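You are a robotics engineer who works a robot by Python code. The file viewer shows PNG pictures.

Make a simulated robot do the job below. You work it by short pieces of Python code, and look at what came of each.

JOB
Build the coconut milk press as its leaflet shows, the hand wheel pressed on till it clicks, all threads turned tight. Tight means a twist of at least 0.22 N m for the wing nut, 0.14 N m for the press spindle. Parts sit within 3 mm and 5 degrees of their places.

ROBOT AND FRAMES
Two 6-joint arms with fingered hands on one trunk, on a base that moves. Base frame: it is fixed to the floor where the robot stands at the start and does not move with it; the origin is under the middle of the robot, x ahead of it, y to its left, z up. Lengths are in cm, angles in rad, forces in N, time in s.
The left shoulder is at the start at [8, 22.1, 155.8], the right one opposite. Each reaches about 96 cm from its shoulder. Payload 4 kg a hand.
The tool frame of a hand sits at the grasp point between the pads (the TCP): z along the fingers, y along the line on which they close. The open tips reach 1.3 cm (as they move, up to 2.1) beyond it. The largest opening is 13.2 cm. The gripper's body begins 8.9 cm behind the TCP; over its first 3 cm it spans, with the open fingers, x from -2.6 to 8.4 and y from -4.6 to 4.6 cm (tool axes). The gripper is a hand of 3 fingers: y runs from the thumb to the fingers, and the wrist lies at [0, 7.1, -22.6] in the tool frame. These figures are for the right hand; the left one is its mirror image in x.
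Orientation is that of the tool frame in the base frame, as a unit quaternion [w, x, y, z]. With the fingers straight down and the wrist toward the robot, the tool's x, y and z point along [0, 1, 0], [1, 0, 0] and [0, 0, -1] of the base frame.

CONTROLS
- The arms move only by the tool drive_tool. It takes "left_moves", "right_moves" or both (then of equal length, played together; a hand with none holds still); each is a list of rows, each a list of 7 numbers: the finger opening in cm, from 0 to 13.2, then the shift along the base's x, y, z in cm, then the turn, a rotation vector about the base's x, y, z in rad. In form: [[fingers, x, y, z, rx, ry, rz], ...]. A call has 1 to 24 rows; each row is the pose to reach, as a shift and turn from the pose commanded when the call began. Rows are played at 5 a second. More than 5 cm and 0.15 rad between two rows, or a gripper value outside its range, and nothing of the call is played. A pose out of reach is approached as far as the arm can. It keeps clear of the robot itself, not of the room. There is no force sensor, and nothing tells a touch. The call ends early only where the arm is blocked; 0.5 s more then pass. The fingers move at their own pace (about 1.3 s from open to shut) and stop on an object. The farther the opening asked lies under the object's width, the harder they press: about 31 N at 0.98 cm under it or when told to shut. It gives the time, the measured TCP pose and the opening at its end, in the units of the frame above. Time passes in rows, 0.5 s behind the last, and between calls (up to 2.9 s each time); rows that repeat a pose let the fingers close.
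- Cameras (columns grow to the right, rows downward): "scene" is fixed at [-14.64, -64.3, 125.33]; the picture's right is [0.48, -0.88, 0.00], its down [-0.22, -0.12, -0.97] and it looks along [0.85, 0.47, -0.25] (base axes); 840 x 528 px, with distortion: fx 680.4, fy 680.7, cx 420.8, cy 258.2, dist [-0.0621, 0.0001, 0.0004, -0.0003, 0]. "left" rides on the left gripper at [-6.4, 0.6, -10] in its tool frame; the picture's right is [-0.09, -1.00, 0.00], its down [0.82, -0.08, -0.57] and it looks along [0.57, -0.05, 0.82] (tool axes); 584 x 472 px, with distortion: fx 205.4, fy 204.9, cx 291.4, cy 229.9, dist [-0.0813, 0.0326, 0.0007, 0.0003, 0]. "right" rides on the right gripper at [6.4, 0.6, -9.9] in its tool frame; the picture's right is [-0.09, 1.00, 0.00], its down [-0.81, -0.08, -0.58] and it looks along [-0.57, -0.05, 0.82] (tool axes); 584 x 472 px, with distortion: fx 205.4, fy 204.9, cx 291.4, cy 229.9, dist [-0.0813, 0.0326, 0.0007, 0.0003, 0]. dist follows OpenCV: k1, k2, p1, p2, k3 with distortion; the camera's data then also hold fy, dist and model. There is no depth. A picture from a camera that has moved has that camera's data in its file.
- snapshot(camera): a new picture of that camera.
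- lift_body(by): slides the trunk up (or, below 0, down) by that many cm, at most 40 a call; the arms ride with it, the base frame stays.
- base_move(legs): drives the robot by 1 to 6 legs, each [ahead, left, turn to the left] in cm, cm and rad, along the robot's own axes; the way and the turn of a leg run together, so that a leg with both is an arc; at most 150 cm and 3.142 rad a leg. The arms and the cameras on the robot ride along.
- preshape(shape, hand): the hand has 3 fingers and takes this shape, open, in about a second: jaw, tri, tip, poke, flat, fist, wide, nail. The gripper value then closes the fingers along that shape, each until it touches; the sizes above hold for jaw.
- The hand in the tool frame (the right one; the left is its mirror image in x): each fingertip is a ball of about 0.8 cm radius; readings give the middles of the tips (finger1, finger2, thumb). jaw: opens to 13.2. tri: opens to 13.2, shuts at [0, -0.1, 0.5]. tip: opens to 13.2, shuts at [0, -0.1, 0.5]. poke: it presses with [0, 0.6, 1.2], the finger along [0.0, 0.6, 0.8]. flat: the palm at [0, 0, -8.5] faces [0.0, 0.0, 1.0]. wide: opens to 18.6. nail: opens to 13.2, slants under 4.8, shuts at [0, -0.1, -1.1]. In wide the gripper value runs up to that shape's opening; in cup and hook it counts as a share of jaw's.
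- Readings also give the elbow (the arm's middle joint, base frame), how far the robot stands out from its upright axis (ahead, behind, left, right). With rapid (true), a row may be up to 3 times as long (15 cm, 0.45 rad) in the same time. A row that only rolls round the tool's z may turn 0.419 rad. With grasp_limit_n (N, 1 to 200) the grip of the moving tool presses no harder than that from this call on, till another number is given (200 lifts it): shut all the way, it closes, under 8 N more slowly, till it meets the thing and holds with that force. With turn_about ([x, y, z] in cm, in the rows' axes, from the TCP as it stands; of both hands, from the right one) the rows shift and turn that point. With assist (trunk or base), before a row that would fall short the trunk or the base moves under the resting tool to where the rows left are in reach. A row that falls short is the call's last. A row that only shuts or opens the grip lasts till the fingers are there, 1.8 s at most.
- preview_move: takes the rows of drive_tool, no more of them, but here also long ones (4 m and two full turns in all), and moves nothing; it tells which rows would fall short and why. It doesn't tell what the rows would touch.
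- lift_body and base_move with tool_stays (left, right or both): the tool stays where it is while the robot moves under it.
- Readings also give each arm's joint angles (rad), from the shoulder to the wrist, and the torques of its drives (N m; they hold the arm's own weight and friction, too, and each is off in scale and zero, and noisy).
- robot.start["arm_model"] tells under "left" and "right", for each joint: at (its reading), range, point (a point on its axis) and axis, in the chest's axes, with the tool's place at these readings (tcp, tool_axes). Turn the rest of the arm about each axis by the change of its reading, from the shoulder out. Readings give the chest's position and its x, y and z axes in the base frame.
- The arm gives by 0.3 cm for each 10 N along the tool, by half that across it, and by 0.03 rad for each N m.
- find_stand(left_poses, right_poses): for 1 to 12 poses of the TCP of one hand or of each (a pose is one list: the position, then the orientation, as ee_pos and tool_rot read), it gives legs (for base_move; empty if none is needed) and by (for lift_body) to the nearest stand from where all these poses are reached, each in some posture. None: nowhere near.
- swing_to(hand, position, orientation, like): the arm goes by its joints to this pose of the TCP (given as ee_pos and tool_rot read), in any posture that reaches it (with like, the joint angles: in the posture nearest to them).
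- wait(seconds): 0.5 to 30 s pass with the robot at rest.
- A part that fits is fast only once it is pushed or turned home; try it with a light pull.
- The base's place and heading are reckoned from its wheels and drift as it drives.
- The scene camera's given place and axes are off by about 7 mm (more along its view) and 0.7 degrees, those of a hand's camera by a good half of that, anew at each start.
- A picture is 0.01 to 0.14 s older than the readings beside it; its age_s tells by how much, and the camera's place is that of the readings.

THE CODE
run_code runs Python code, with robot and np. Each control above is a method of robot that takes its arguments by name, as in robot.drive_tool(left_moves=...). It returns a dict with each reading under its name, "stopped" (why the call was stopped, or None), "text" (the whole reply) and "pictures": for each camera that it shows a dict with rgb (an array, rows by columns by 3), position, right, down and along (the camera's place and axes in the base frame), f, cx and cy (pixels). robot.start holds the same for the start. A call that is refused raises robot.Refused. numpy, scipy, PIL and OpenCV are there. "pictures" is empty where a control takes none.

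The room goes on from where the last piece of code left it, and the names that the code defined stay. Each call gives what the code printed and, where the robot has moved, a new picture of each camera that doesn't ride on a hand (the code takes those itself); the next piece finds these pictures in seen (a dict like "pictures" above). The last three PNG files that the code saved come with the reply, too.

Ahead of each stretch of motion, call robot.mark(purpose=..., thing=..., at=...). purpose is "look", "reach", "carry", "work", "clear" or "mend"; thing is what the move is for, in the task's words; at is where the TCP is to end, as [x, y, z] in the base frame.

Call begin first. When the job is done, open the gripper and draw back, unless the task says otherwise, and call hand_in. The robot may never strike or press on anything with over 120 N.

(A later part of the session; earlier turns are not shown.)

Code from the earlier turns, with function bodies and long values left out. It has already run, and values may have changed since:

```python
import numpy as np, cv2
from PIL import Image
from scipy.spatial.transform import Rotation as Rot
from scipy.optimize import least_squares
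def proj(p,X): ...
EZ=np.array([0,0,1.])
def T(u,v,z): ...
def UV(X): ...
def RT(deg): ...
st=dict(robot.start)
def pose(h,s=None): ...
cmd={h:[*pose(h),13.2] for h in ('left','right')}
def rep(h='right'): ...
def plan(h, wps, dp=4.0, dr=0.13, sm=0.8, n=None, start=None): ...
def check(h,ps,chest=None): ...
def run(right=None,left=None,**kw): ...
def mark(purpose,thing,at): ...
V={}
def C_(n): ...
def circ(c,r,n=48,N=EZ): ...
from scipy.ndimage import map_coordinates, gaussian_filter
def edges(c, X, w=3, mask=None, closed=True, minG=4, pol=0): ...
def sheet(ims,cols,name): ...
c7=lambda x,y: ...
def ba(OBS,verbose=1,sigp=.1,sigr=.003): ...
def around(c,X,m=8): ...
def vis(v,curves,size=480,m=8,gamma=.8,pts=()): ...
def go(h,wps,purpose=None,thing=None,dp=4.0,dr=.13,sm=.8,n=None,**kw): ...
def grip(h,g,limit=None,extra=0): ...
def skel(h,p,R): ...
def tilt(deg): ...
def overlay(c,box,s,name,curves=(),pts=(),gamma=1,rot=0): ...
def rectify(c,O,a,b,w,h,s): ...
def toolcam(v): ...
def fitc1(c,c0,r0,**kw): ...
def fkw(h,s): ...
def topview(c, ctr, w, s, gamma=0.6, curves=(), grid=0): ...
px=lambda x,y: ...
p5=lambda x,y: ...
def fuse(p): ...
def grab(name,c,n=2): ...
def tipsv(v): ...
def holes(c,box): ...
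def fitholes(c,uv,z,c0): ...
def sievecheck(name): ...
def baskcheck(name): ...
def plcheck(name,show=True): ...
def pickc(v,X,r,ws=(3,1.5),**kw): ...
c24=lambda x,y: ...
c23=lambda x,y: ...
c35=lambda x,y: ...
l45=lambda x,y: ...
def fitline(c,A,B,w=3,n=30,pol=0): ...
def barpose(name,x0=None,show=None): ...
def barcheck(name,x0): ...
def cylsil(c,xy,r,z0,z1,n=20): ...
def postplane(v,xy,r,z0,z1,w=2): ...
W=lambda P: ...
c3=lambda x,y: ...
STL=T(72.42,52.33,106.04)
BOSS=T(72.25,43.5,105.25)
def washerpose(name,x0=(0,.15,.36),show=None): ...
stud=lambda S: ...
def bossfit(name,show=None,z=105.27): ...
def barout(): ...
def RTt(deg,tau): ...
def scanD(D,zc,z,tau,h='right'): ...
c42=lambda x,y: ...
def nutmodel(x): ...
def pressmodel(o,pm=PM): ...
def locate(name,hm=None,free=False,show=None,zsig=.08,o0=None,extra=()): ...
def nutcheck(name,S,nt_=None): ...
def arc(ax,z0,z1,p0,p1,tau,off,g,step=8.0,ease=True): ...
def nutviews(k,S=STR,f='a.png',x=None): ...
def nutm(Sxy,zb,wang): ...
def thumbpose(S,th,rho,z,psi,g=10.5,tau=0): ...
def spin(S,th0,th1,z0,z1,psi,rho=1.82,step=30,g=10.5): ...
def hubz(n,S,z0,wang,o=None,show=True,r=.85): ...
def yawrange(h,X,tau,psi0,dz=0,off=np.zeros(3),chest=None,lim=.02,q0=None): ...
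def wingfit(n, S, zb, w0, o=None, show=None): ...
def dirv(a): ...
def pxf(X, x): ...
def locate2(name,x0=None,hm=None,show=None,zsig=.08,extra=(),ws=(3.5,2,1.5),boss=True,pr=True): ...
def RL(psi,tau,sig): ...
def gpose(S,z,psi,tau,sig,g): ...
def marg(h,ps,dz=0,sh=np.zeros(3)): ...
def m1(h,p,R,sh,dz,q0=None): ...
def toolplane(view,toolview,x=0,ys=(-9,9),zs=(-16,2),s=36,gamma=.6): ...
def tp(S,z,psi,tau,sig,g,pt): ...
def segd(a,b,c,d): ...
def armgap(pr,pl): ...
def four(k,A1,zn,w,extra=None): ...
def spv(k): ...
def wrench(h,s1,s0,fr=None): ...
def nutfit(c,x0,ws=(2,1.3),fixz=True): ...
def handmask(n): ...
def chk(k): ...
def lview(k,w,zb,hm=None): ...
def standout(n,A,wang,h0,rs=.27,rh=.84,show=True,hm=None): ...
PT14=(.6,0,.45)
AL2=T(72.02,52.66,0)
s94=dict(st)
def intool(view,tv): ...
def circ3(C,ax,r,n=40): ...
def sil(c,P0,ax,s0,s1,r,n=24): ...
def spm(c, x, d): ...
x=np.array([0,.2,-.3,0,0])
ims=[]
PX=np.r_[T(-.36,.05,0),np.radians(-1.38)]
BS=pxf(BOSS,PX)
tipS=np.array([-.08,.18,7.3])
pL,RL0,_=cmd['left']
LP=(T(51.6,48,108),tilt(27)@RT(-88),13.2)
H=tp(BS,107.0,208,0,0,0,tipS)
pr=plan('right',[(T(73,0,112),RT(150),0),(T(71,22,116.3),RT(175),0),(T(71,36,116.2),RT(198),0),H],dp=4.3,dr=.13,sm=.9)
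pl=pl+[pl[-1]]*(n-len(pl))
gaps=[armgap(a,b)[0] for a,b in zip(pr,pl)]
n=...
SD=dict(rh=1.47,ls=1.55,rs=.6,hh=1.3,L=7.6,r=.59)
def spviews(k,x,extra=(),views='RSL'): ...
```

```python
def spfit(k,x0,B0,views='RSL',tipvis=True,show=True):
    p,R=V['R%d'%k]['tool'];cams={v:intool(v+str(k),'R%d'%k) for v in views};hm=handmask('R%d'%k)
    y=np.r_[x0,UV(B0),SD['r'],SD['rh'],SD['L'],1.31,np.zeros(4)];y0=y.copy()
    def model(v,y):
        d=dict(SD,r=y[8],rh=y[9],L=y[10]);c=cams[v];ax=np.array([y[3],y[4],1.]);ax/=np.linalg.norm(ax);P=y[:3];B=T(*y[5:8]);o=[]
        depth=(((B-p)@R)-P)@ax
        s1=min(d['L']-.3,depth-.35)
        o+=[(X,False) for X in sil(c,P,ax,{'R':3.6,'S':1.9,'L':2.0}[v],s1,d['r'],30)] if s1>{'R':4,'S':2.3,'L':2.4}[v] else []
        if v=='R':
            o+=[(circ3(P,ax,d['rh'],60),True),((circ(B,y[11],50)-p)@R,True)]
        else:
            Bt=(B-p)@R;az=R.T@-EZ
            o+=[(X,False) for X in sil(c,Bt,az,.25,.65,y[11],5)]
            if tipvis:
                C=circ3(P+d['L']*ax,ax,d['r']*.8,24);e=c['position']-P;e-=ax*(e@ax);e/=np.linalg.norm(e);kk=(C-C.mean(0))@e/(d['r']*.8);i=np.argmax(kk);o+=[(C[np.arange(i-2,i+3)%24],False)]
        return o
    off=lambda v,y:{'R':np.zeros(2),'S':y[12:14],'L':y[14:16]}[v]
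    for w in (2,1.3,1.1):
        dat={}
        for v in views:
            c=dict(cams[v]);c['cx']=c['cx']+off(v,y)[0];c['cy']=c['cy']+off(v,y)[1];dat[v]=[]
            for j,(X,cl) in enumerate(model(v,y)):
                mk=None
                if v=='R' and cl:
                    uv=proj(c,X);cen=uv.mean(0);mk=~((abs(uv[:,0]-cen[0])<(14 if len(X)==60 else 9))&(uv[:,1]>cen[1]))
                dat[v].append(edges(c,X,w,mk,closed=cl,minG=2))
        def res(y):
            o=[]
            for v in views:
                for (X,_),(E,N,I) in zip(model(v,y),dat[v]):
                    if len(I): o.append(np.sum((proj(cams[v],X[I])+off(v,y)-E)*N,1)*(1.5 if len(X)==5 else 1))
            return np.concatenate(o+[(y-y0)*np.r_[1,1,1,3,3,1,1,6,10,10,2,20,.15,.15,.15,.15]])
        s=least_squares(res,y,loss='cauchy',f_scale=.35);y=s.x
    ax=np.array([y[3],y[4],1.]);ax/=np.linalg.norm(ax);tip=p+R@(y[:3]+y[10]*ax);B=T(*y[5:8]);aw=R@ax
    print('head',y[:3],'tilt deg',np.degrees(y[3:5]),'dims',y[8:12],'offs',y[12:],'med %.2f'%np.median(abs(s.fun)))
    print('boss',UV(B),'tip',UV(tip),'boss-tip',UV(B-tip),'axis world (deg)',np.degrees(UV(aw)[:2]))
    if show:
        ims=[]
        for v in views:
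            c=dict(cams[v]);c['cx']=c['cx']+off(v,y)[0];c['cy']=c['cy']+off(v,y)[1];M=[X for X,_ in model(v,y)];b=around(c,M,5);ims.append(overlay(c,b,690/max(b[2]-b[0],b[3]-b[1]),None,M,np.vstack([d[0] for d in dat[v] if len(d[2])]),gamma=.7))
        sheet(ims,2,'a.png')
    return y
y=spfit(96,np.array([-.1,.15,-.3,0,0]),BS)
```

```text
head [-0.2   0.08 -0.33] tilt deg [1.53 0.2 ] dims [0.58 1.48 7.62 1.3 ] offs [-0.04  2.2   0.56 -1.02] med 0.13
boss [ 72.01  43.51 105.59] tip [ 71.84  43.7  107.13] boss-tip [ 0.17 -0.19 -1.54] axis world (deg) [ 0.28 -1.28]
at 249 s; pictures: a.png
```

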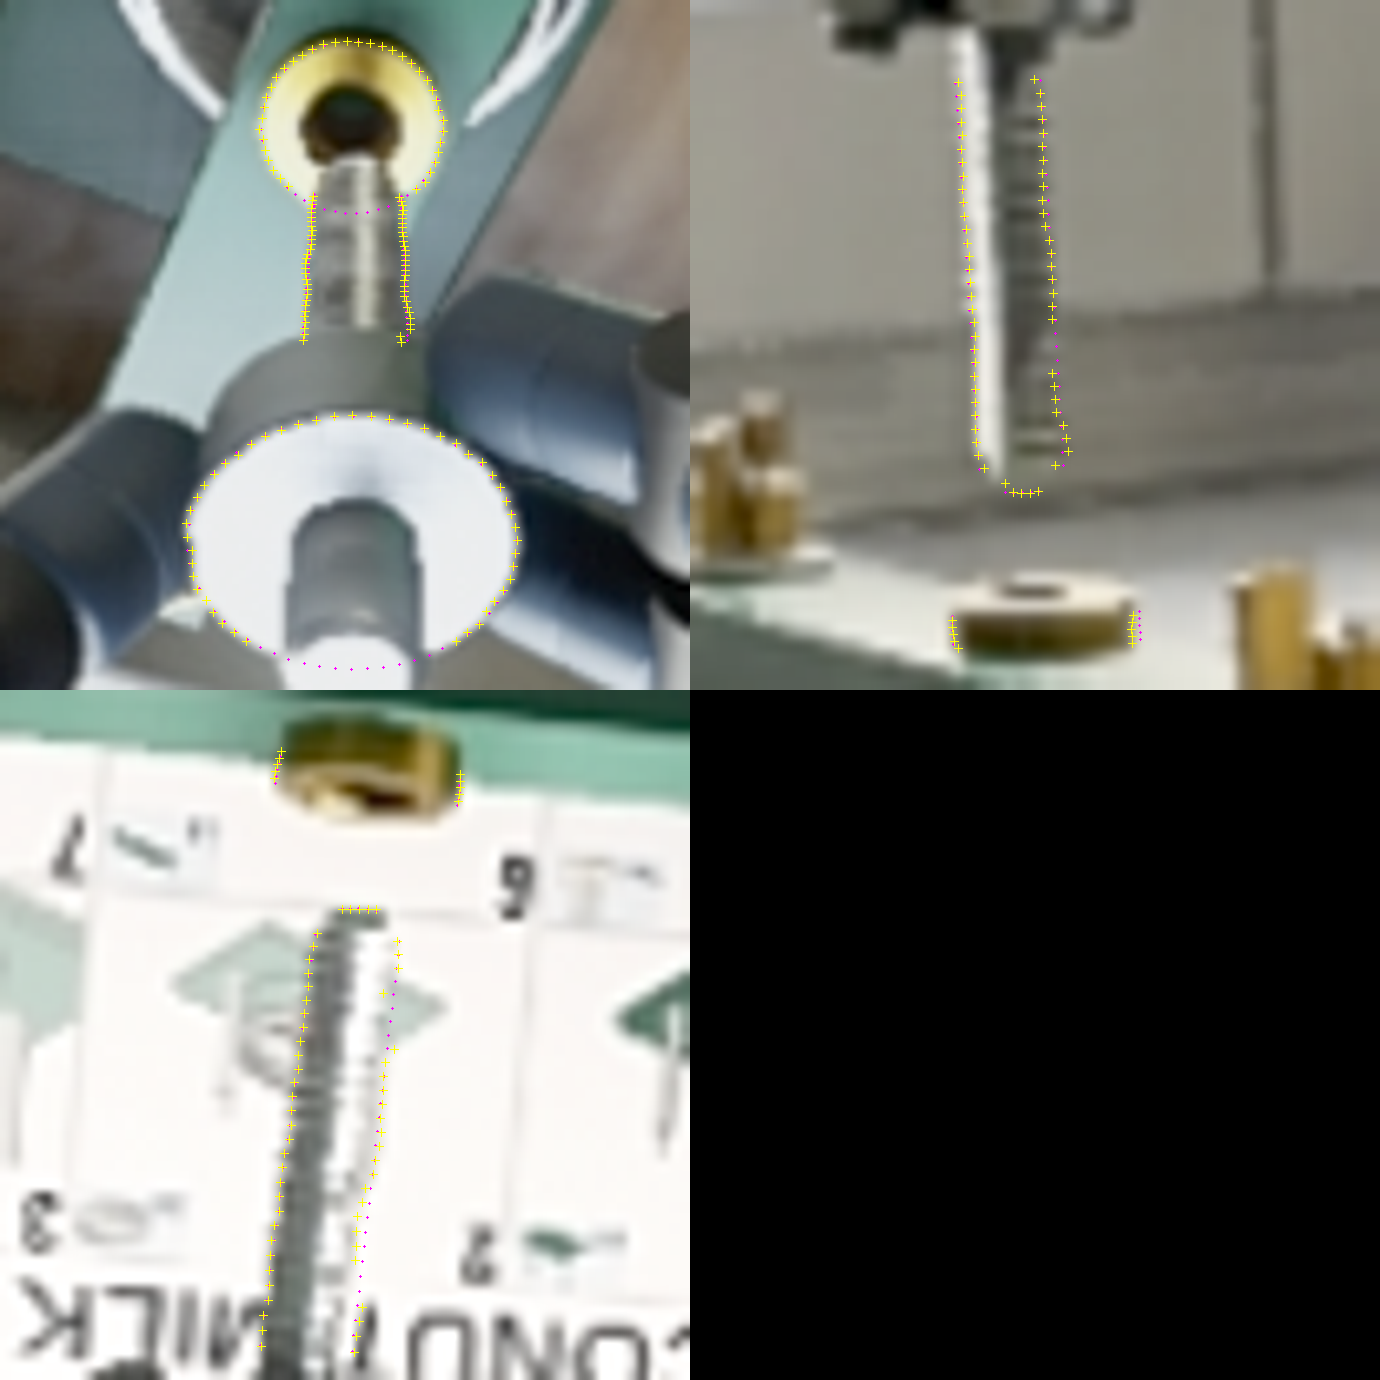

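```python
p0,R0,_=cmd['right'];tipS=np.array([0,.11,7.3])
aw=T(np.radians(.3),np.radians(-1.0),-1);aw/=np.linalg.norm(aw)
Rc=Rot.from_rotvec(np.cross(aw,-EZ)).as_matrix();R1=Rc@R0
t0=p0+R0@tipS;t1=t0+T(.17,-.15,-1.45)
pr=[(t0+(t1-t0)*np.array([a,a,b])-R1@tipS,R1,0) for a,b in ((.7,.35),(1,.75),(1,1))]
mark('carry','press spindle',pr[-1][0]);run(right=pr);rep();print(st['right_fingertips'],st['right_joint torques'])
for n,c in (('S97','scene'),('L97','left'),('R97','right')): grab(n,c,3)
y=spfit(97,np.array([-.1,.1,-.3,.01,0]),BS,tipvis=False)
```

```text
right t 249.7 uvz [ 72.11  43.4  112.87] yaw -152.2 err [-0.19  0.11  0.02] roterr(deg) [ 0.24  0.31 -0.18] open 2.1 q [-0.8   0.46  0.    1.49 -0.19 -1.28 -2.83]
[[1.22, 1.69, 0.47], [-1.22, 1.79, 0.49], [0.01, -1.91, 0.39]] [0.91, 18.76, 0.21, 9.89, -0.21, 0.49, -0.06]
head [-0.14  0.08 -0.41] tilt deg [1.1  0.22] dims [0.58 1.47 7.6  1.33] offs [ 0.04 -0.45 -4.71 27.51] med 0.15
boss [ 71.96  43.71 105.28] tip [ 71.99  43.47 105.68] boss-tip [-0.03  0.24 -0.4 ] axis world (deg) [-0.32  0.2 ]
at 250 s; pictures: scene, a.png
```

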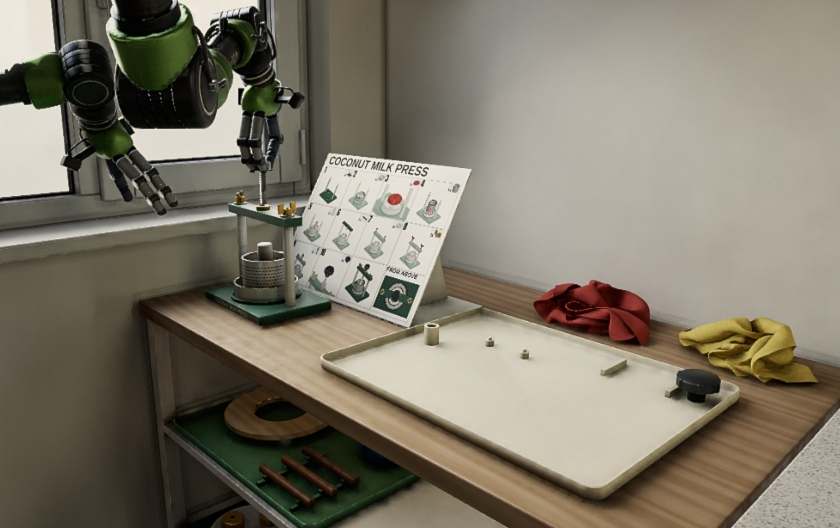

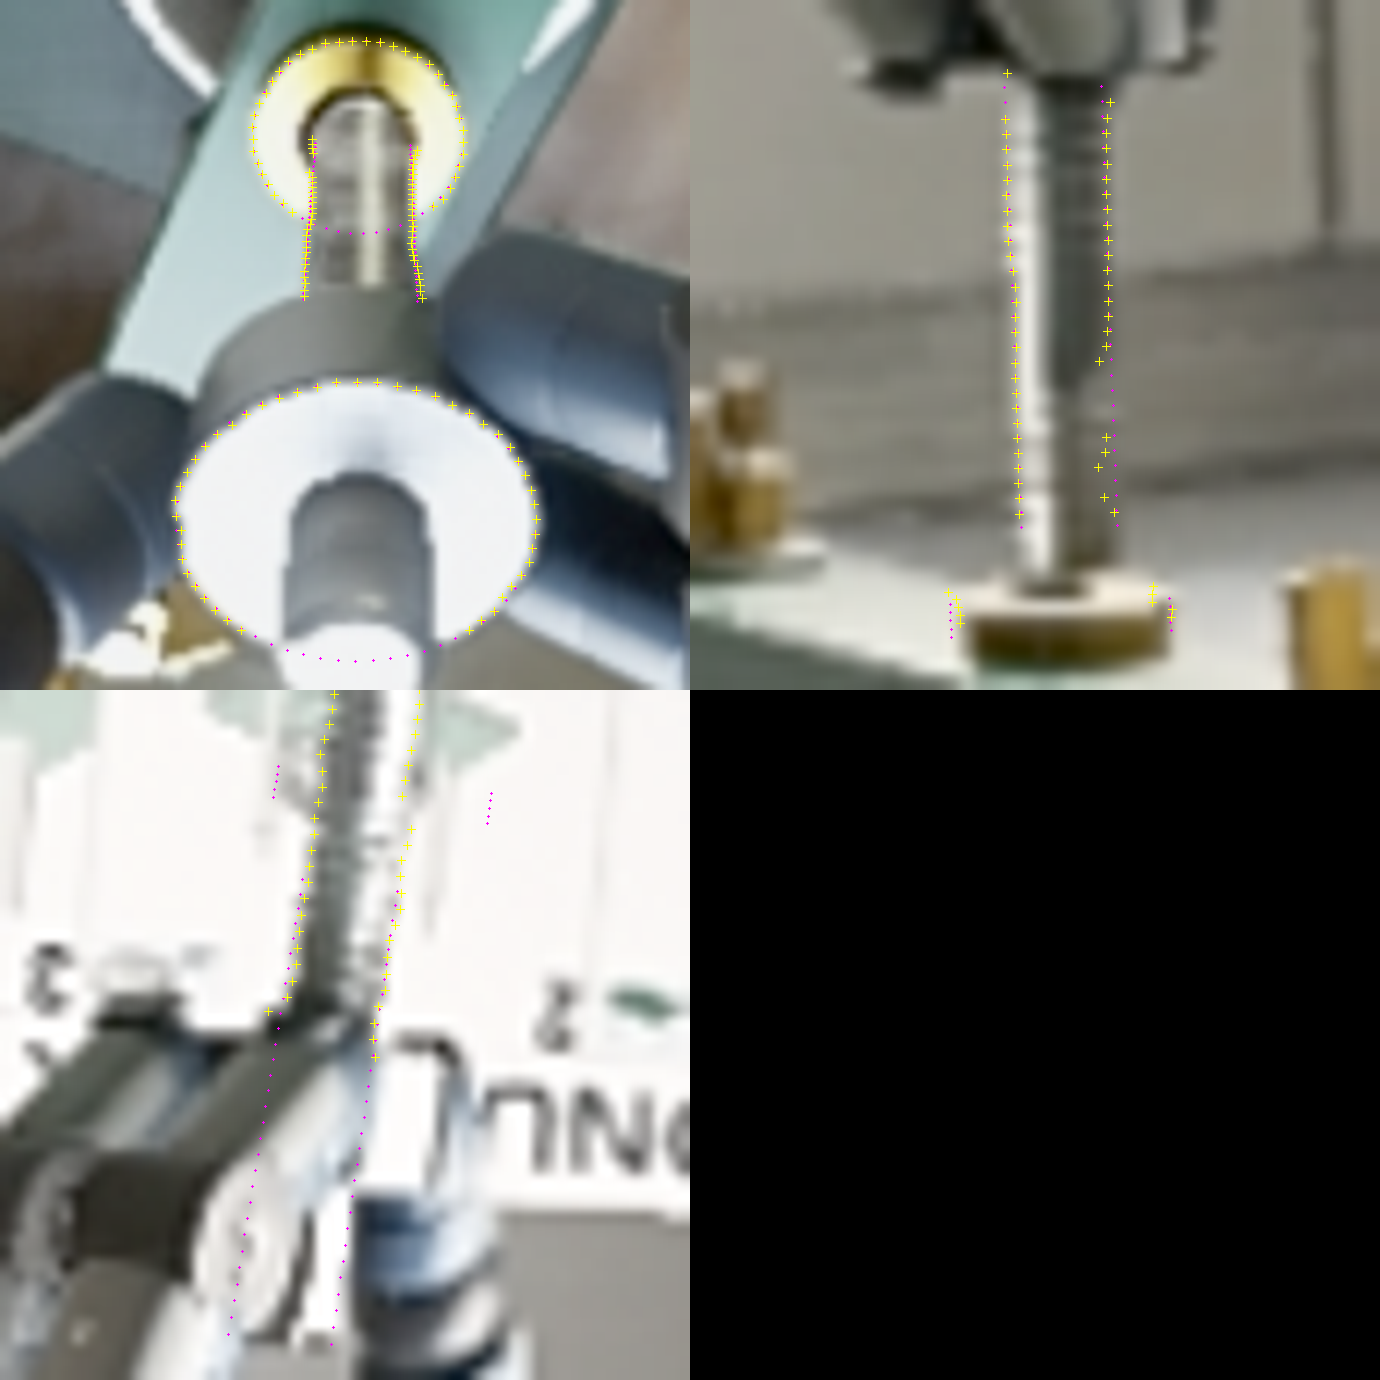

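```python
ims=[]
for v in 'LS':
    c=C_(v+'97');b=around(c,[circ(BS-[0,0,1],1.8,8),circ(BS+[0,0,2.5],1.8,8)],2);ims.append(overlay(c,b,690/max(b[2]-b[0],b[3]-b[1]),None,gamma=1.0))
sheet(ims,2,'a.png')
```

```text
at 250 s; pictures: a.png
```

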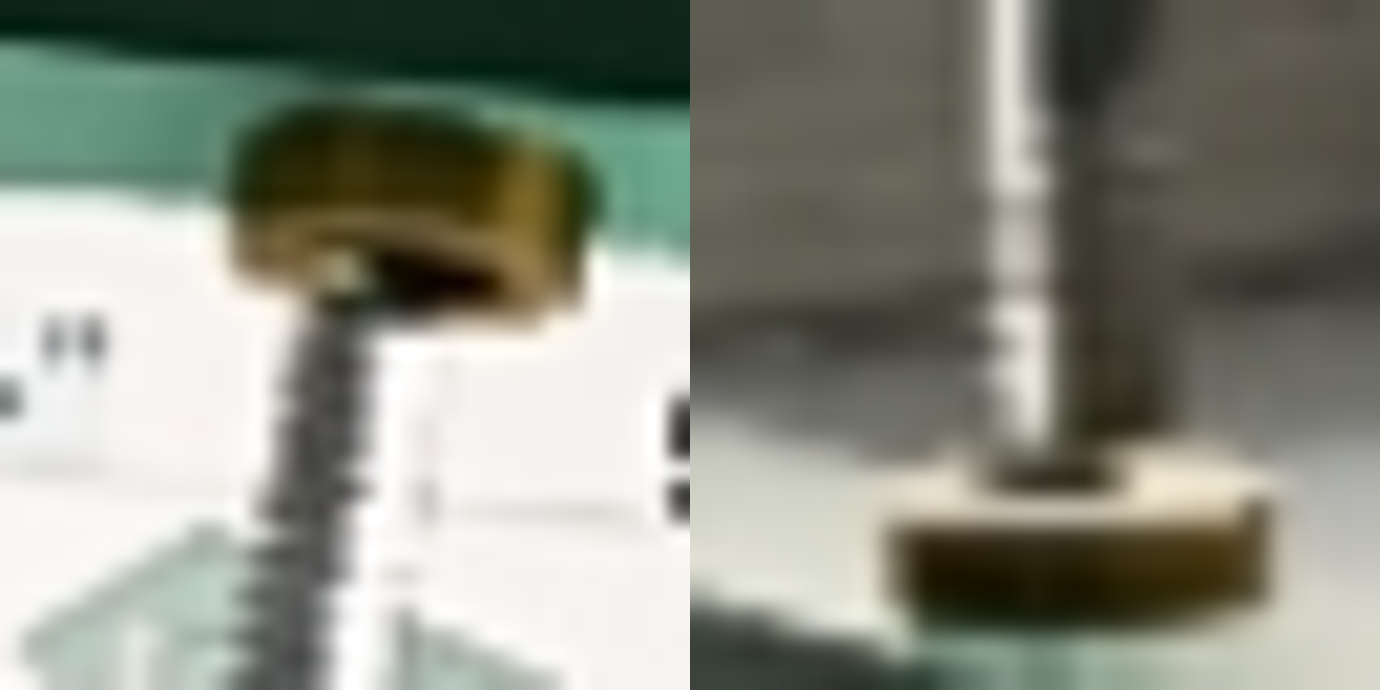

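```python
p0,R0,_=cmd['right']
pr=[(p0+T(.04,.16,dz),R0,0) for dz in (-.1,-.45,-.85,-1.3)]
mark('carry','press spindle',pr[-1][0]);run(right=pr);rep();print(st['right_fingertips'],st['right_joint torques'])
for n,c in (('S98','scene'),('L98','left'),('R98','right')): grab(n,c,3)
wrench('right',V['R98']['st'],V['R97']['st'])
spviews(98,np.array([-.12,.09,-.36,.017,0.003]),[circ(BS,1.31,40)])
```

```text
right t 250.9 uvz [ 72.29  43.47 111.51] yaw -152.2 err [-0.05  0.02 -0.04] roterr(deg) [ 0.24  0.31 -0.18] open 2.1 q [-0.8   0.46  0.    1.46 -0.19 -1.24 -2.82]
[[1.22, 1.69, 0.47], [-1.22, 1.79, 0.49], [0.01, -1.91, 0.39]] [1.25, 19.12, 0.39, 9.46, -0.22, 0.49, -0.07]
F [ 0.31 -0.02 -0.34] M [ 0.    0.01 -0.  ] sd Mz 0.12
at 251 s; pictures: scene, a.png
```

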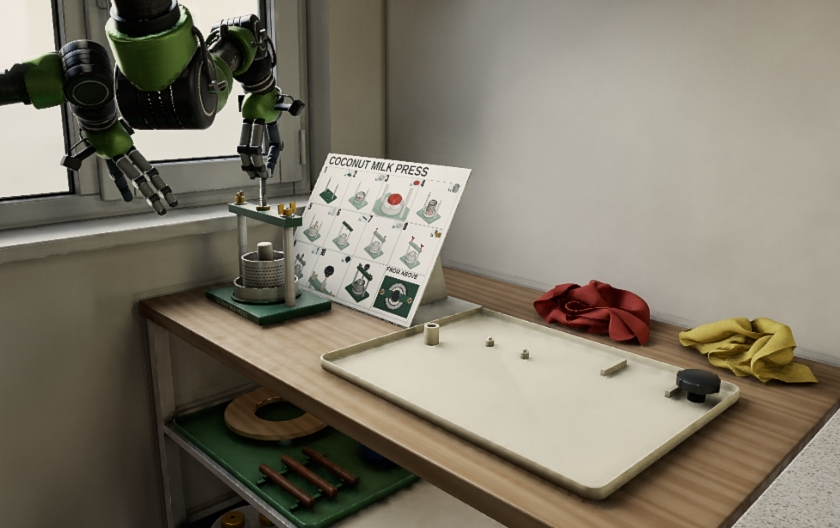

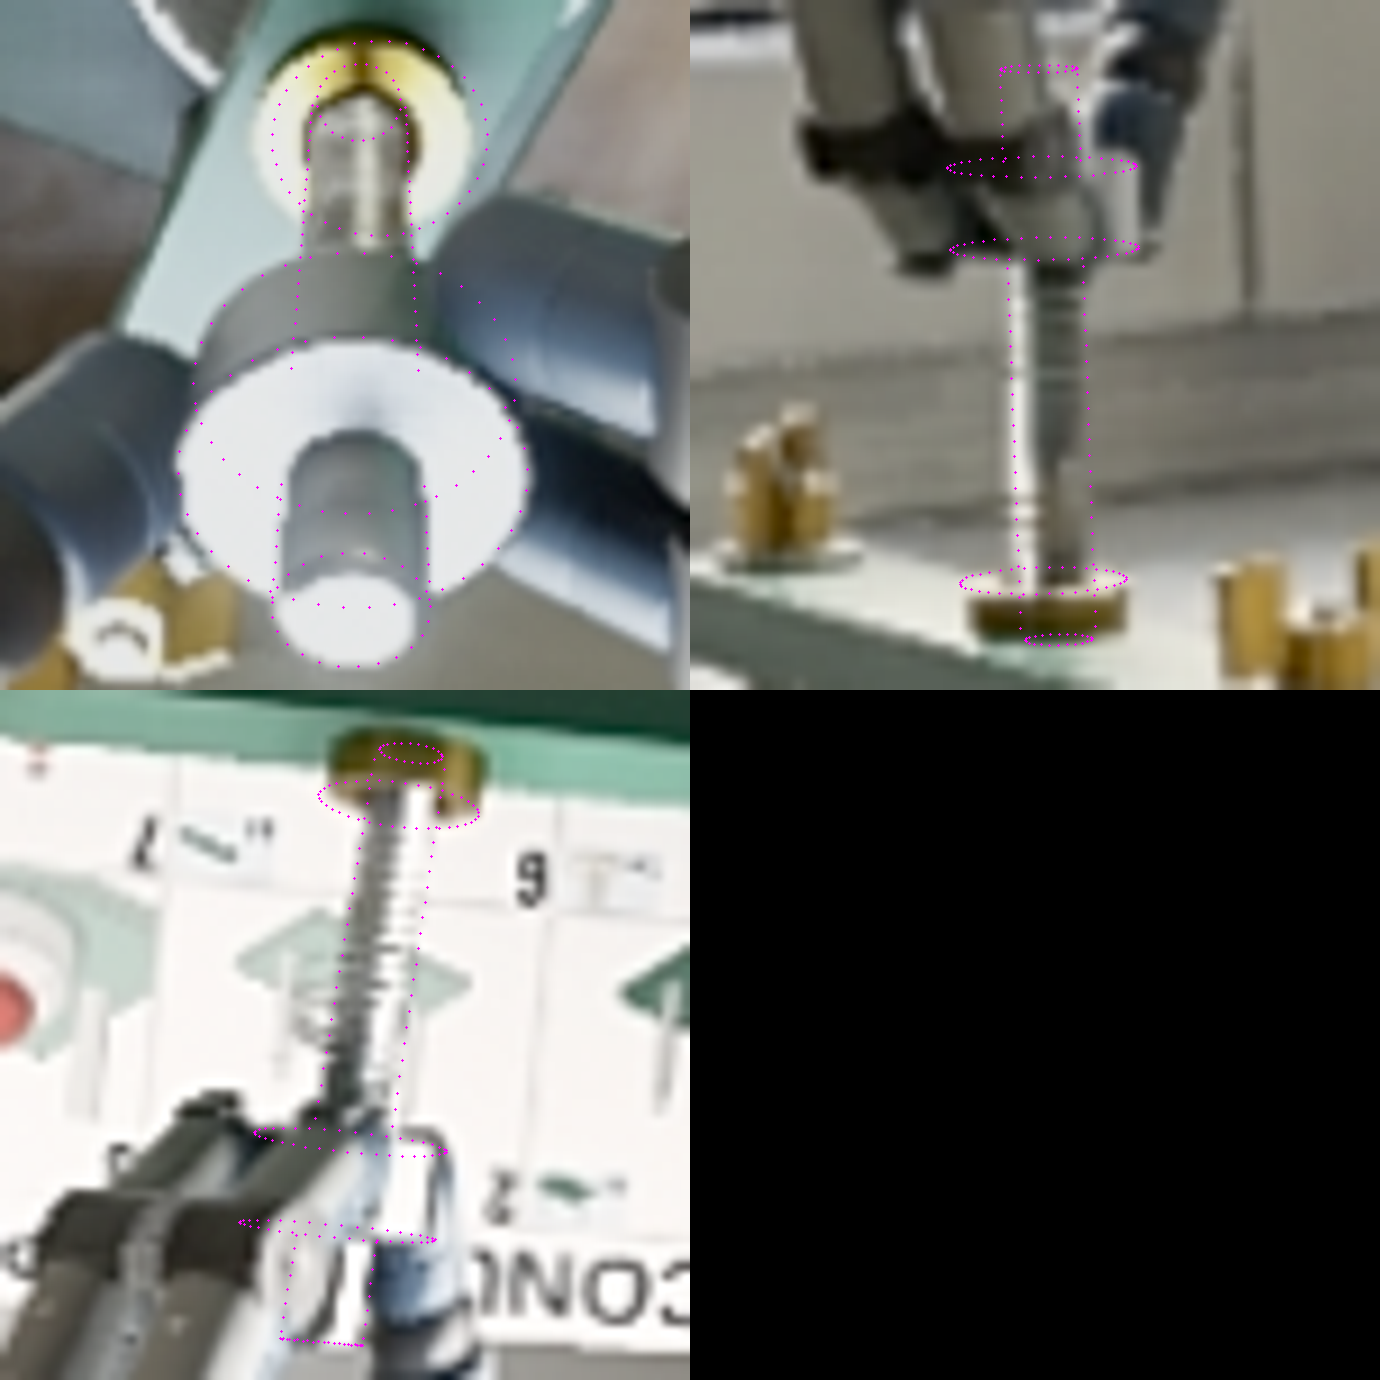

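```python
s0=dict(st)
for i in range(4):
    p0,R0,_=cmd['right'];step=(1.3,1.3,1.2,.7)[i]
    pr=[(p0+T(-.02,.01,-step)*f,R0,0) for f in (.35,.7,1)]
    mark('carry','press spindle',pr[-1][0]);run(right=pr);rep();print(st['right_fingertips'],st['right_joint torques'])
    w=wrench('right',st,s0);e=pose('right')[0][2]-cmd['right'][0][2]
    if e>.25 or w[2]<-3.5: break
for n,c in (('S99','scene'),('L99','left'),('R99','right')): grab(n,c,3)
spviews(99,np.array([-.12,.09,-.36,.017,0.003]),[circ(BS,1.31,40)])
```

```text
right t 251.8 uvz [ 72.35  43.54 110.32] yaw -152.2 err [0.03 0.08 0.07] roterr(deg) [ 0.24  0.31 -0.18] open 2.1 q [-0.8   0.45  0.    1.43 -0.19 -1.21 -2.82]
[[1.22, 1.69, 0.47], [-1.22, 1.79, 0.49], [0.01, -1.91, 0.39]] [1.61, 19.03, 0.03, 9.09, -0.41, 0.51, -0.11]
F [ 0.78 -0.27 -0.7 ] M [-0.   -0.   -0.02] sd Mz 0.12
right t 252.8 uvz [ 72.36  43.47 108.86] yaw -152.2 err [ 0.07  0.   -0.09] roterr(deg) [ 0.24  0.31 -0.18] open 2.1 q [-0.8   0.44  0.    1.4  -0.19 -1.17 -2.81]
[[1.22, 1.69, 0.47], [-1.22, 1.79, 0.49], [0.01, -1.91, 0.39]] [1.32, 18.31, 0.34, 9.44, -0.32, 0.43, -0.06]
F [ 0.12 -0.27 -0.63] M [-0.   -0.01 -0.05] sd Mz 0.12
right t 253.8 uvz [ 72.15  43.37 107.67] yaw -152.2 err [-0.12 -0.11 -0.08] roterr(deg) [ 0.24  0.31 -0.18] open 2.1 q [-0.8   0.44  0.    1.38 -0.2  -1.15 -2.81]
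[[1.22, 1.69, 0.47], [-1.22, 1.79, 0.49], [0.01, -1.91, 0.39]] [1.03, 18.58, -0.26, 9.48, -0.36, 0.4, -0.02]
F [-0.13 -0.32 -0.17] M [-0.01 -0.01 -0.1 ] sd Mz 0.12
right t 254.7 uvz [ 72.13  43.45 107.47] yaw -152.0 err [-0.12 -0.04  0.42] roterr(deg) [ 0.34  0.27 -0.02] open 2.16 q [-0.8   0.43  0.    1.37 -0.2  -1.13 -2.8 ]
[[1.22, 1.69, 0.47], [-1.18, 1.92, 0.51], [0.01, -1.91, 0.39]] [2.52, 15.38, 0.14, 6.25, -0.77, 0.08, -0.2]
F [ 2.21 -1.28 -7.32] M [-0.01 -0.01 -0.12] sd Mz 0.12
at 255 s; pictures: scene, a.png
```

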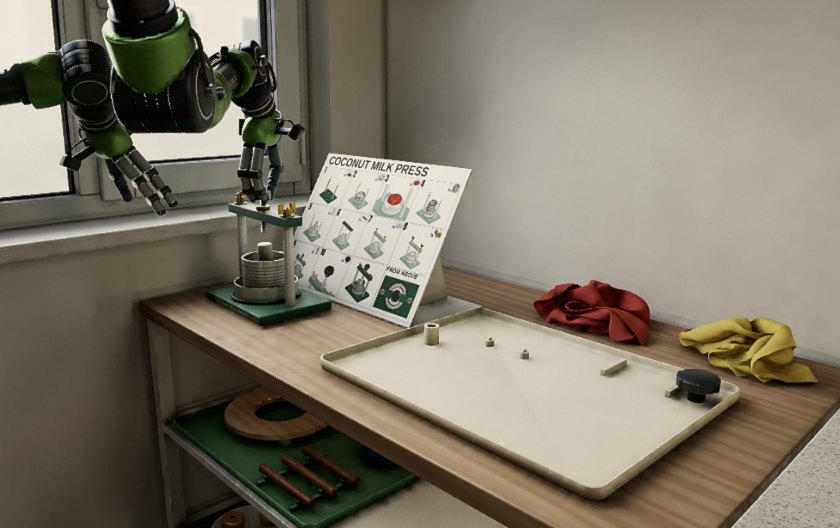

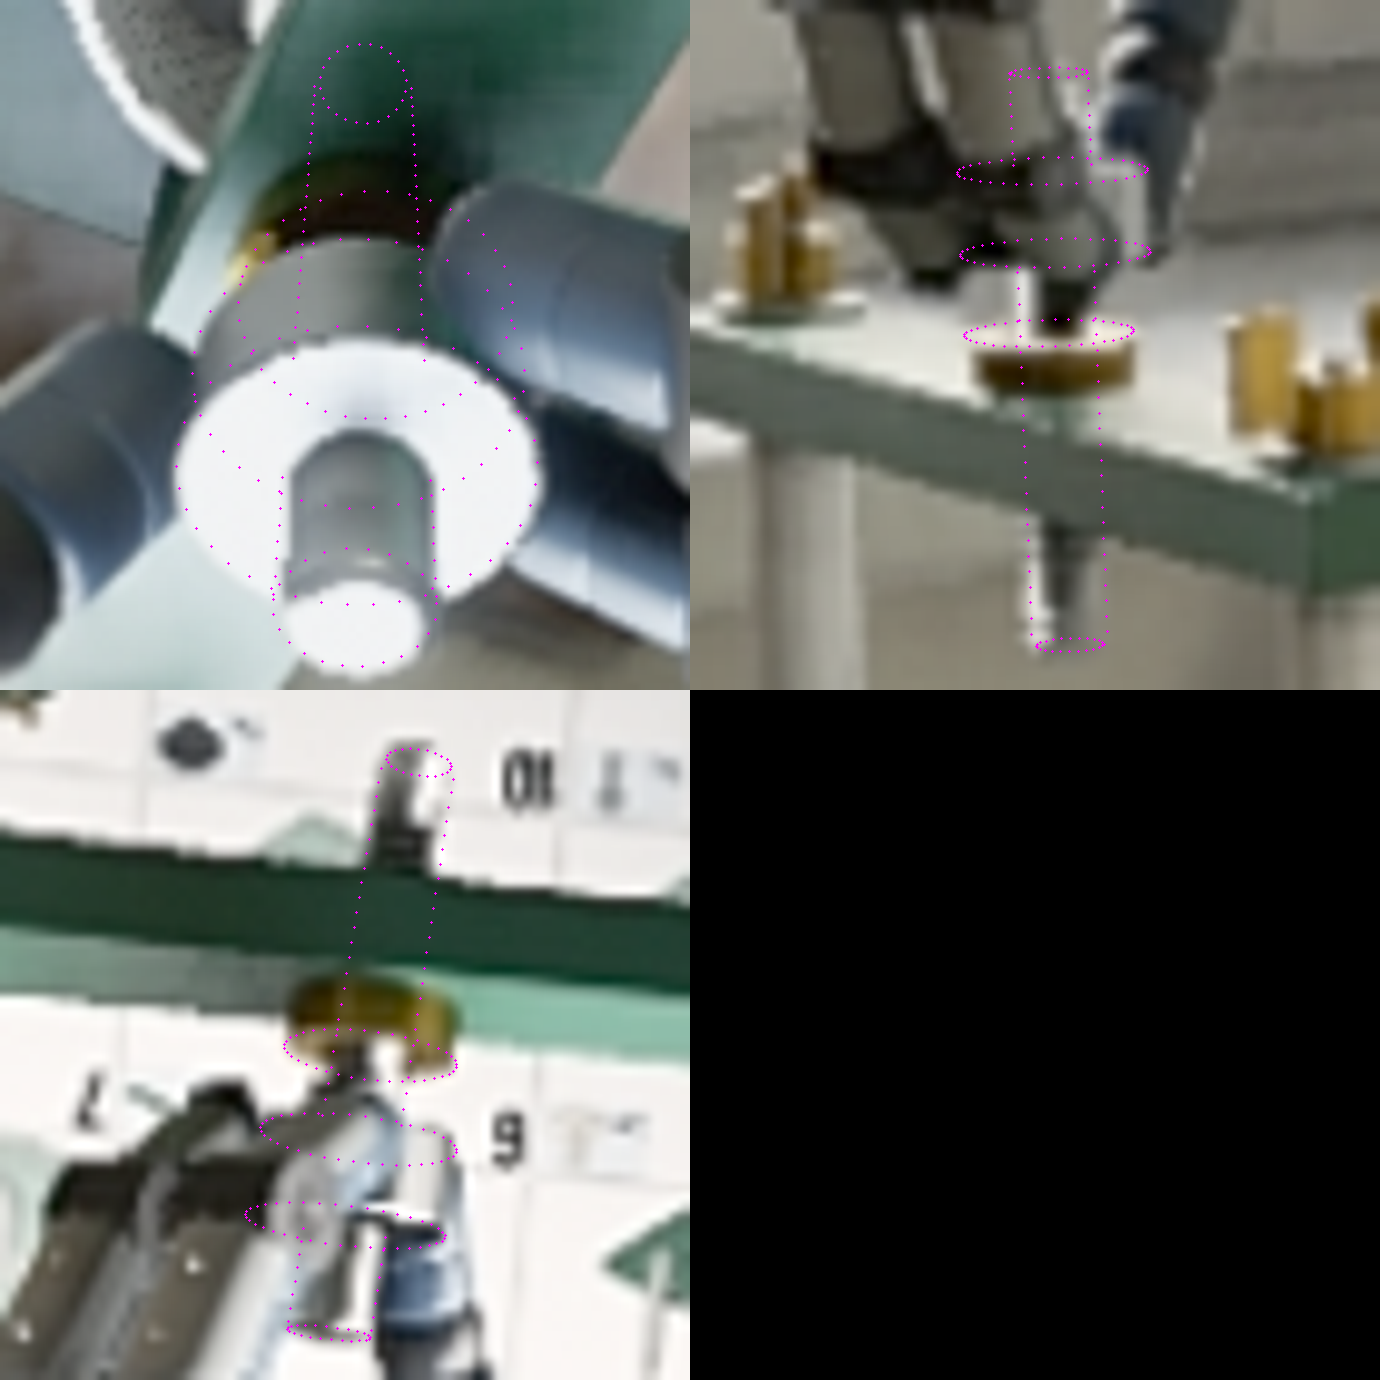

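```python
p0,R0,_=cmd['right'];hc=np.array([-.1,.1,.3]);AXB=p0+R0@hc;print(UV(AXB))
def turn(p0,R0,c,angs,dz,g):
    o=[]
    for a,d in zip(angs,dz):
        Q=Rot.from_rotvec([0,0,np.radians(a)]).as_matrix();o.append((c+Q@(p0-c)+[0,0,d],Q@R0,g))
    return o
angs=-np.cumsum([4]+[8.3]*13+[4]);pr=turn(p0,R0,AXB,angs,angs*0,0)
m=check('right',pr)[0];print(angs[-1],m)
assert m.min()>.025
mark('work','press spindle',pr[-1][0]);run(right=pr);rep();print(st['right_fingertips'],st['right_joint torques'])
for n,c in (('S100','scene'),('L100','left'),('R100','right')): grab(n,c,3)
wrench('right',st,V['R71']['st'])
spviews(100,np.array([-.12,.09,-.36,.017,0.003]),[circ(BS,1.31,40)])
```

```text
[ 72.12  43.53 106.75]
-115.89999999999998 [0.28 0.45 0.61 0.72 0.65 0.58 0.5  0.43 0.36 0.29 0.22 0.16 0.12 0.08 0.07]
right t 258.1 uvz [ 71.84  43.42 107.36] yaw 92.4 err [-0.18 -0.01  0.31] roterr(deg) [ 0.27 -0.23  0.27] open 2.21 q [-0.86  0.86  0.    0.62 -0.51 -1.97 -0.83]
[[1.19, 1.67, 0.5], [-1.18, 1.92, 0.51], [0.01, -1.91, 0.39]] [3.98, 22.52, 0.11, 7.5, -1.14, 0.61, 0.37]
F [4.82 0.69 2.33] M [ 0.02  0.04 -0.16] sd Mz 0.12
at 258 s; pictures: scene, a.png
```

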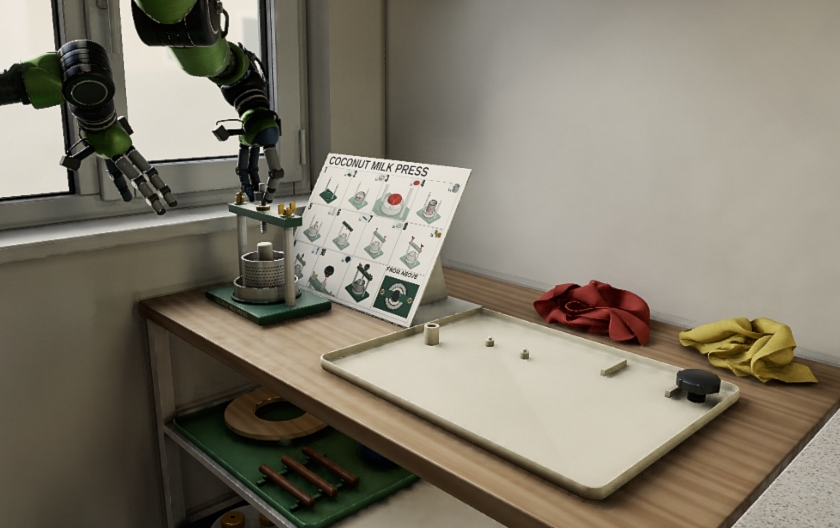

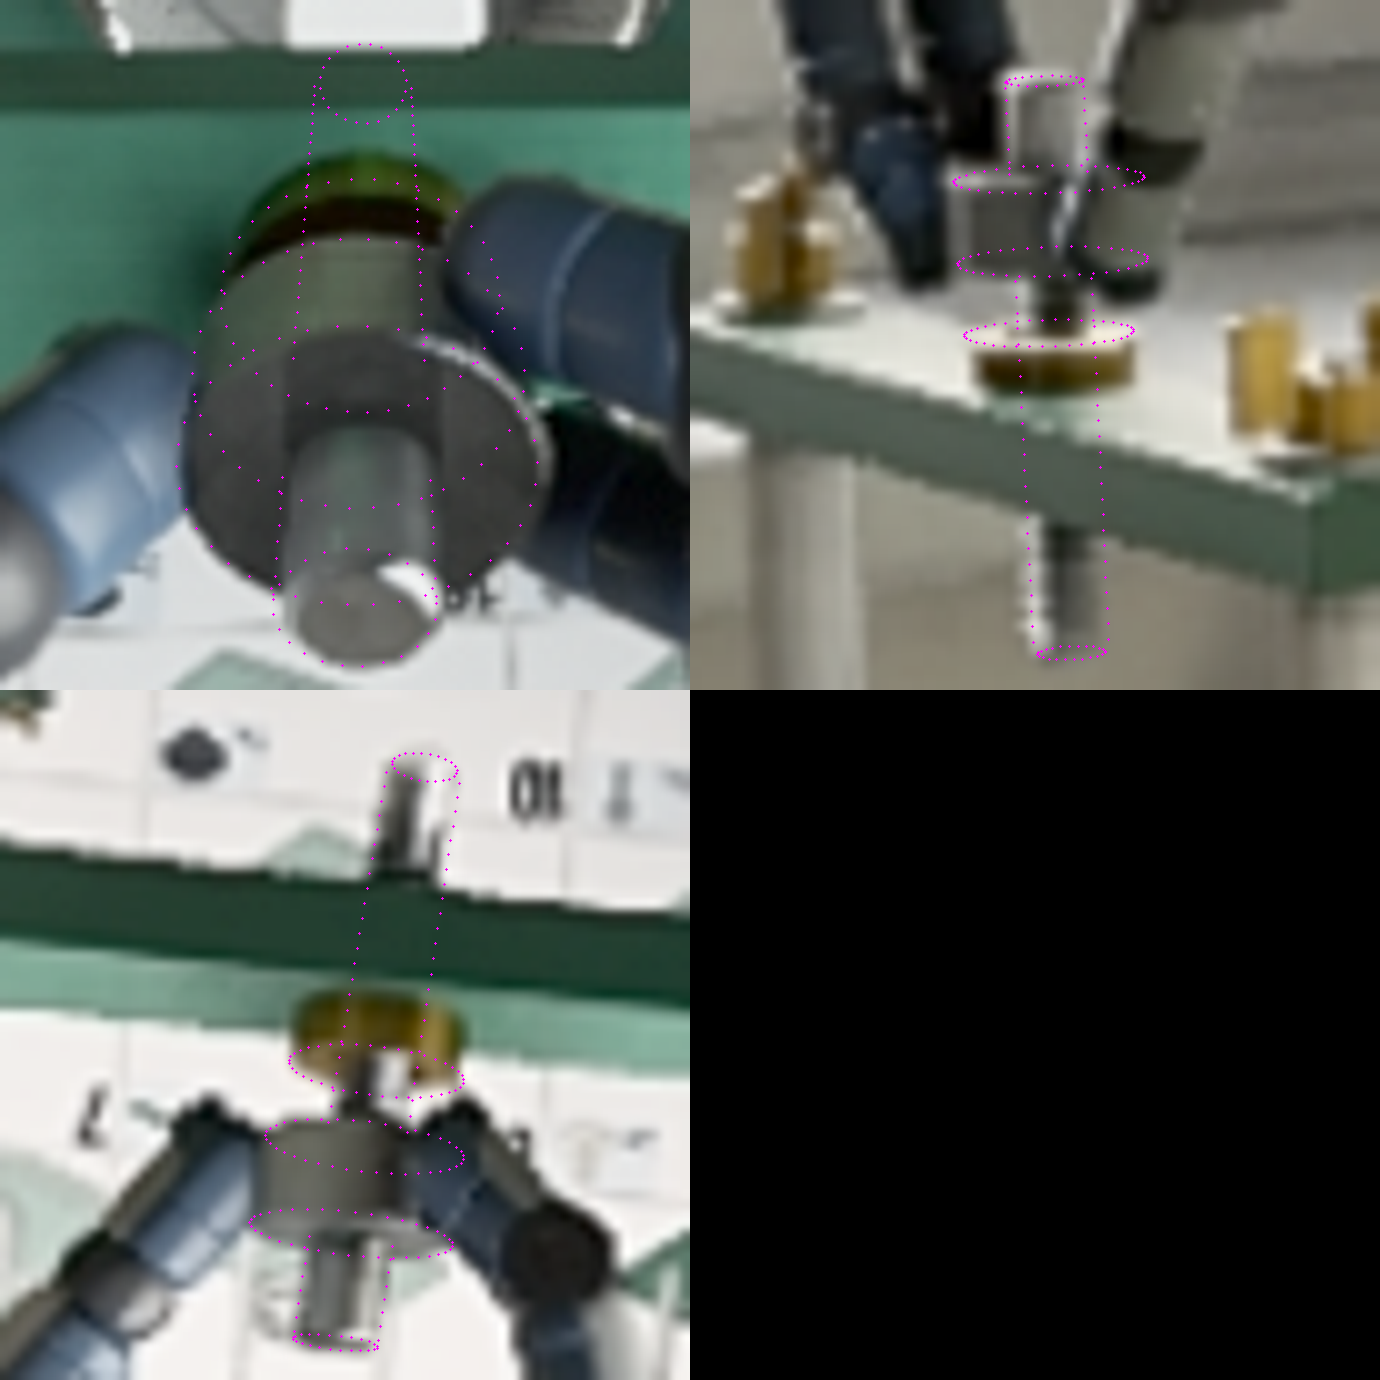

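```python
def tipz(n,ref=None,z0=100.2):
    # brightness profile down the spindle's axis under the bar
    c=C_(n);A=T(71.92,43.6,0);d=c['position']-A;d[2]=0;d/=np.linalg.norm(d);e=np.cross(EZ,d)
    zs=np.arange(98.2,102.3,.02);ss=np.arange(-.9,.91,.06)
    X=(A[None,None]+zs[:,None,None]*EZ+ss[None,:,None]*e).reshape(-1,3);uv=proj(c,X)
    g=c['rgb'].astype(float).mean(2);return zs,map_coordinates(g,[uv[:,1],uv[:,0]],order=3).reshape(len(zs),len(ss))
def strips(names):
    ims=[]
    for n in names:
        zs,P=tipz(n);a=np.repeat(np.repeat(np.clip(P[::-1],0,255),3,0),6,1).astype(np.uint8);a=np.dstack([a]*3)
        for z in np.arange(98.5,102.3,.5): r=int((zs[-1]-z)/.02*3);a[r,:10 if z%1 else 25]=(255,0,255)
        ims.append(Image.fromarray(a))
    sheet(ims,len(ims),'b.png')
strips(['L98','L99','L100','S98','S99','S100'])
AXR2=T(72.03,43.57,0)
def rollpose(th,z,psi=140,i0=.42,i1=.25): return thumbpose(AXR2,th,2.28-(i0+i1*np.cos(np.radians(th-psi))**2),z,psi)
p0,R0,_=cmd['right'];ps=[(p0+[0,0,.3],R0,3.6)]
for g,ge,th,rho,psi in [(3.8,3.6,275,2.9,98),(4.0,3.8,278,2.9,106),(4.6,4.0,280,2.9,114),(6.2,4.4,281,2.9,122),(8.2,5.8,281,2.9,130),(10.2,7.6,279,2.8,136),(10.5,9.3,274,2.7,139),(10.5,10.4,266,2.5,140),(10.5,10.5,254,2.2,140)]:
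    p,R,_=thumbpose(AXR2,th,rho,107.1,psi,ge);ps.append((p,R,g))
roll=[rollpose(254-25.7*(i+1),107.1-.33*(i+1)/14) for i in range(14)]
print(check('right',ps+roll)[0],min(armgap(a,cmd['left'])[0] for a in roll))
for p,R,g in ps: print(UV(p+R@[-1.2,g/2+.8,.5]-pxf(STL,PX)))
```

```text
[0.07 0.08 0.11 0.14 0.19 0.24 0.27 0.28 0.27 0.27 0.26 0.26 0.27 0.29 0.31 0.33 0.35 0.36 0.36 0.35 0.33 0.31 0.3  0.28] 9.75736458064242
[ 0.86 -6.3   0.82]
[ 0.46 -6.15  0.98]
[-0.22 -5.93  0.98]
[-1.08 -5.65  0.98]
[-2.38 -5.04  0.98]
[-4.37 -4.18  0.98]
[-6.6  -3.31  0.98]
[-8.03 -2.95  0.98]
[-8.96 -2.53  0.98]
[-9.43 -2.12  0.98]
at 258 s; pictures: b.png
```

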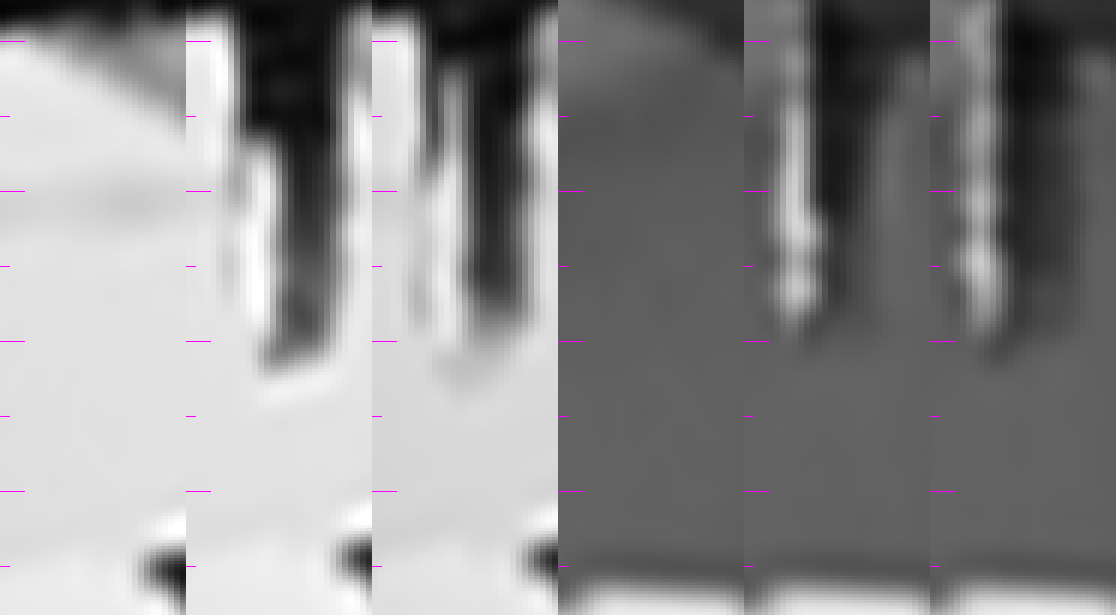

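```python
print(armgap(cmd['right'],cmd['left']))
for psi in (110,120,130,140):
    roll=[rollpose(254-25.7*(i+1),107.1,psi) for i in range(14)]
    print(psi,min(armgap(a,cmd['left']) for a in roll),check('right',roll)[0].min(),min(np.linalg.norm((p+R@[-1.2,6.05,.5]-pxf(STL,PX))[:2]) for p,R,g in roll))
roll=[rollpose(254-25.7*(i+1),107.1,135) for i in range(14)]
for d in ((0,0,0),(-5,0,0),(0,0,-8),(-3,0,-8),(-5,2,-5),(-7,2,0)):
    L=(cmd['left'][0]+T(*d),cmd['left'][1],13.2);print(d,min(armgap(a,L) for a in roll),check('left',[L])[0])
for h,P in (('right',roll[5]),('left',cmd['left'])): print(h,{k:UV(v) for k,v in skel(h,*P[:2]).items() if k in('elbow','fore','wrist','palm','cam')})
```

```text
(np.float64(16.89913585608382), 'palmcam', 'palmtcp')
110 (np.float64(13.019740480557855), 'elbowfore', 'forewrist') -9.0 2.88777995444131
120 (np.float64(11.112666613818911), 'elbowfore', 'forewrist') -9.0 4.147071385022958
130 (np.float64(10.191664505960013), 'forewrist', 'forewrist') 0.2044385609788162 5.5713090939966685
140 (np.float64(9.757566058274776), 'forewrist', 'forewrist') 0.26234088273264433 7.128834603197705
(0, 0, 0) (np.float64(9.883719596305118), 'forewrist', 'forewrist') [0.16]
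(-5, 0, 0) (np.float64(14.110610776523622), 'elbowfore', 'forewrist') [0.11]
(0, 0, -8) (np.float64(13.007259757425743), 'forewrist', 'forewrist') [0.4]
(-3, 0, -8) (np.float64(14.985315286010604), 'elbowfore', 'forewrist') [0.37]
(-5, 2, -5) (np.float64(16.14702972623929), 'forewrist', 'forewrist') [0.25]
(-7, 2, 0) (np.float64(16.846239441200133), 'elbowfore', 'forewrist') [0.09]
right {'elbow': array([ 43.94,  25.84, 134.01]), 'fore': array([ 49.84,  35.03, 130.18]), 'wrist': array([ 62.38,  54.62, 130.09]), 'palm': array([ 67.39,  49.62, 119.52]), 'cam': array([ 62.44,  45.52, 117.52])}
left {'elbow': array([  9.31,  52.79, 126.5 ]), 'fore': array([ 20.02,  48.86, 124.51]), 'wrist': array([ 41.57,  40.94, 128.22]), 'palm': array([ 46.15,  48.  , 118.69]), 'cam': array([ 41.38,  47.18, 114.02])}
at 258 s; pictures: none, as the robot has not moved
```

```python
PS=137
p0,R0,_=cmd['right'];ps=[(p0+[0,0,.3],R0,3.6)]
for g,ge,th,rho,psi in [(3.8,3.6,275,2.9,98),(4.4,3.8,278,2.9,106),(5.6,4.2,280,2.9,114),(7.4,5.2,281,2.9,122),(9.2,6.9,281,2.9,129),(10.5,8.7,279,2.8,134),(10.5,10.1,273,2.7,137),(10.5,10.5,264,2.5,137),(10.5,10.5,252,2.15,137)]:
    p,R,_=thumbpose(AXR2,th,rho,107.1,psi,ge);ps.append((p,R,g))
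roll=[rollpose(252-25.7*(i+1),107.1-.38*(i+1)/14,PS) for i in range(14)]
pl=plan('left',[(cmd['left'][0]+T(-6,1.5,-5),None,None)],dp=2,sm=.7);pl=pl+[pl[-1]]*(24-len(pl))
print(check('right',ps+roll)[0].min(),min(armgap(a,b)[0] for a,b in zip(ps+roll,pl)),len(ps+roll))
mark('work','press spindle',roll[-1][0]);run(right=ps+roll,left=pl,grasp_limit_n=200);rep();print(st['right_fingertips'],st['right_joint torques'])
for n,c in (('S101','scene'),('L101','left'),('R101','right')): grab(n,c,3)
print([UV(t) for t in tipsv('R101')])
strips(['L100','L101','S100','S101'])
def hviews(k,zb):
    ims=[];A=T(71.95,43.6,0)
    for v in 'RSL':
        c=C_(v+str(k));b=around(c,[circ(A+[0,0,104],3.3,8),circ(A+[0,0,110],3.3,8)],2)
        ims.append(overlay(c,b,690/max(b[2]-b[0],b[3]-b[1]),None,[circ(A+[0,0,zb],1.48,40),circ(A+[0,0,zb+1.3],1.48,40),circ(A+[0,0,zb+2.85],.55,20)],gamma=.7))
    sheet(ims,2,'a.png')
hviews(101,106.05)
```

```text
0.06819820737532867 16.529262495922115 24
right t 263.5 uvz [ 66.93  45.74 107.01] yaw 136.4 err [-0.04 -0.33 -0.13] roterr(deg) [ 0.12 -0.19 -0.65] open 10.52 q [-0.99  0.61  0.    1.06 -0.7  -1.76 -1.51]
[[1.26, 5.97, 0.46], [-1.22, 5.98, 0.59], [-0.06, -6.2, 0.49]] [-2.24, 22.54, 0.66, 9.1, 0.49, 0.74, 0.13]
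[array([ 61.77,  48.95, 106.65]), array([ 63.48,  50.75, 106.53]), array([ 71.48,  41.5 , 106.63])]
at 264 s; pictures: scene, b.png, a.png
```

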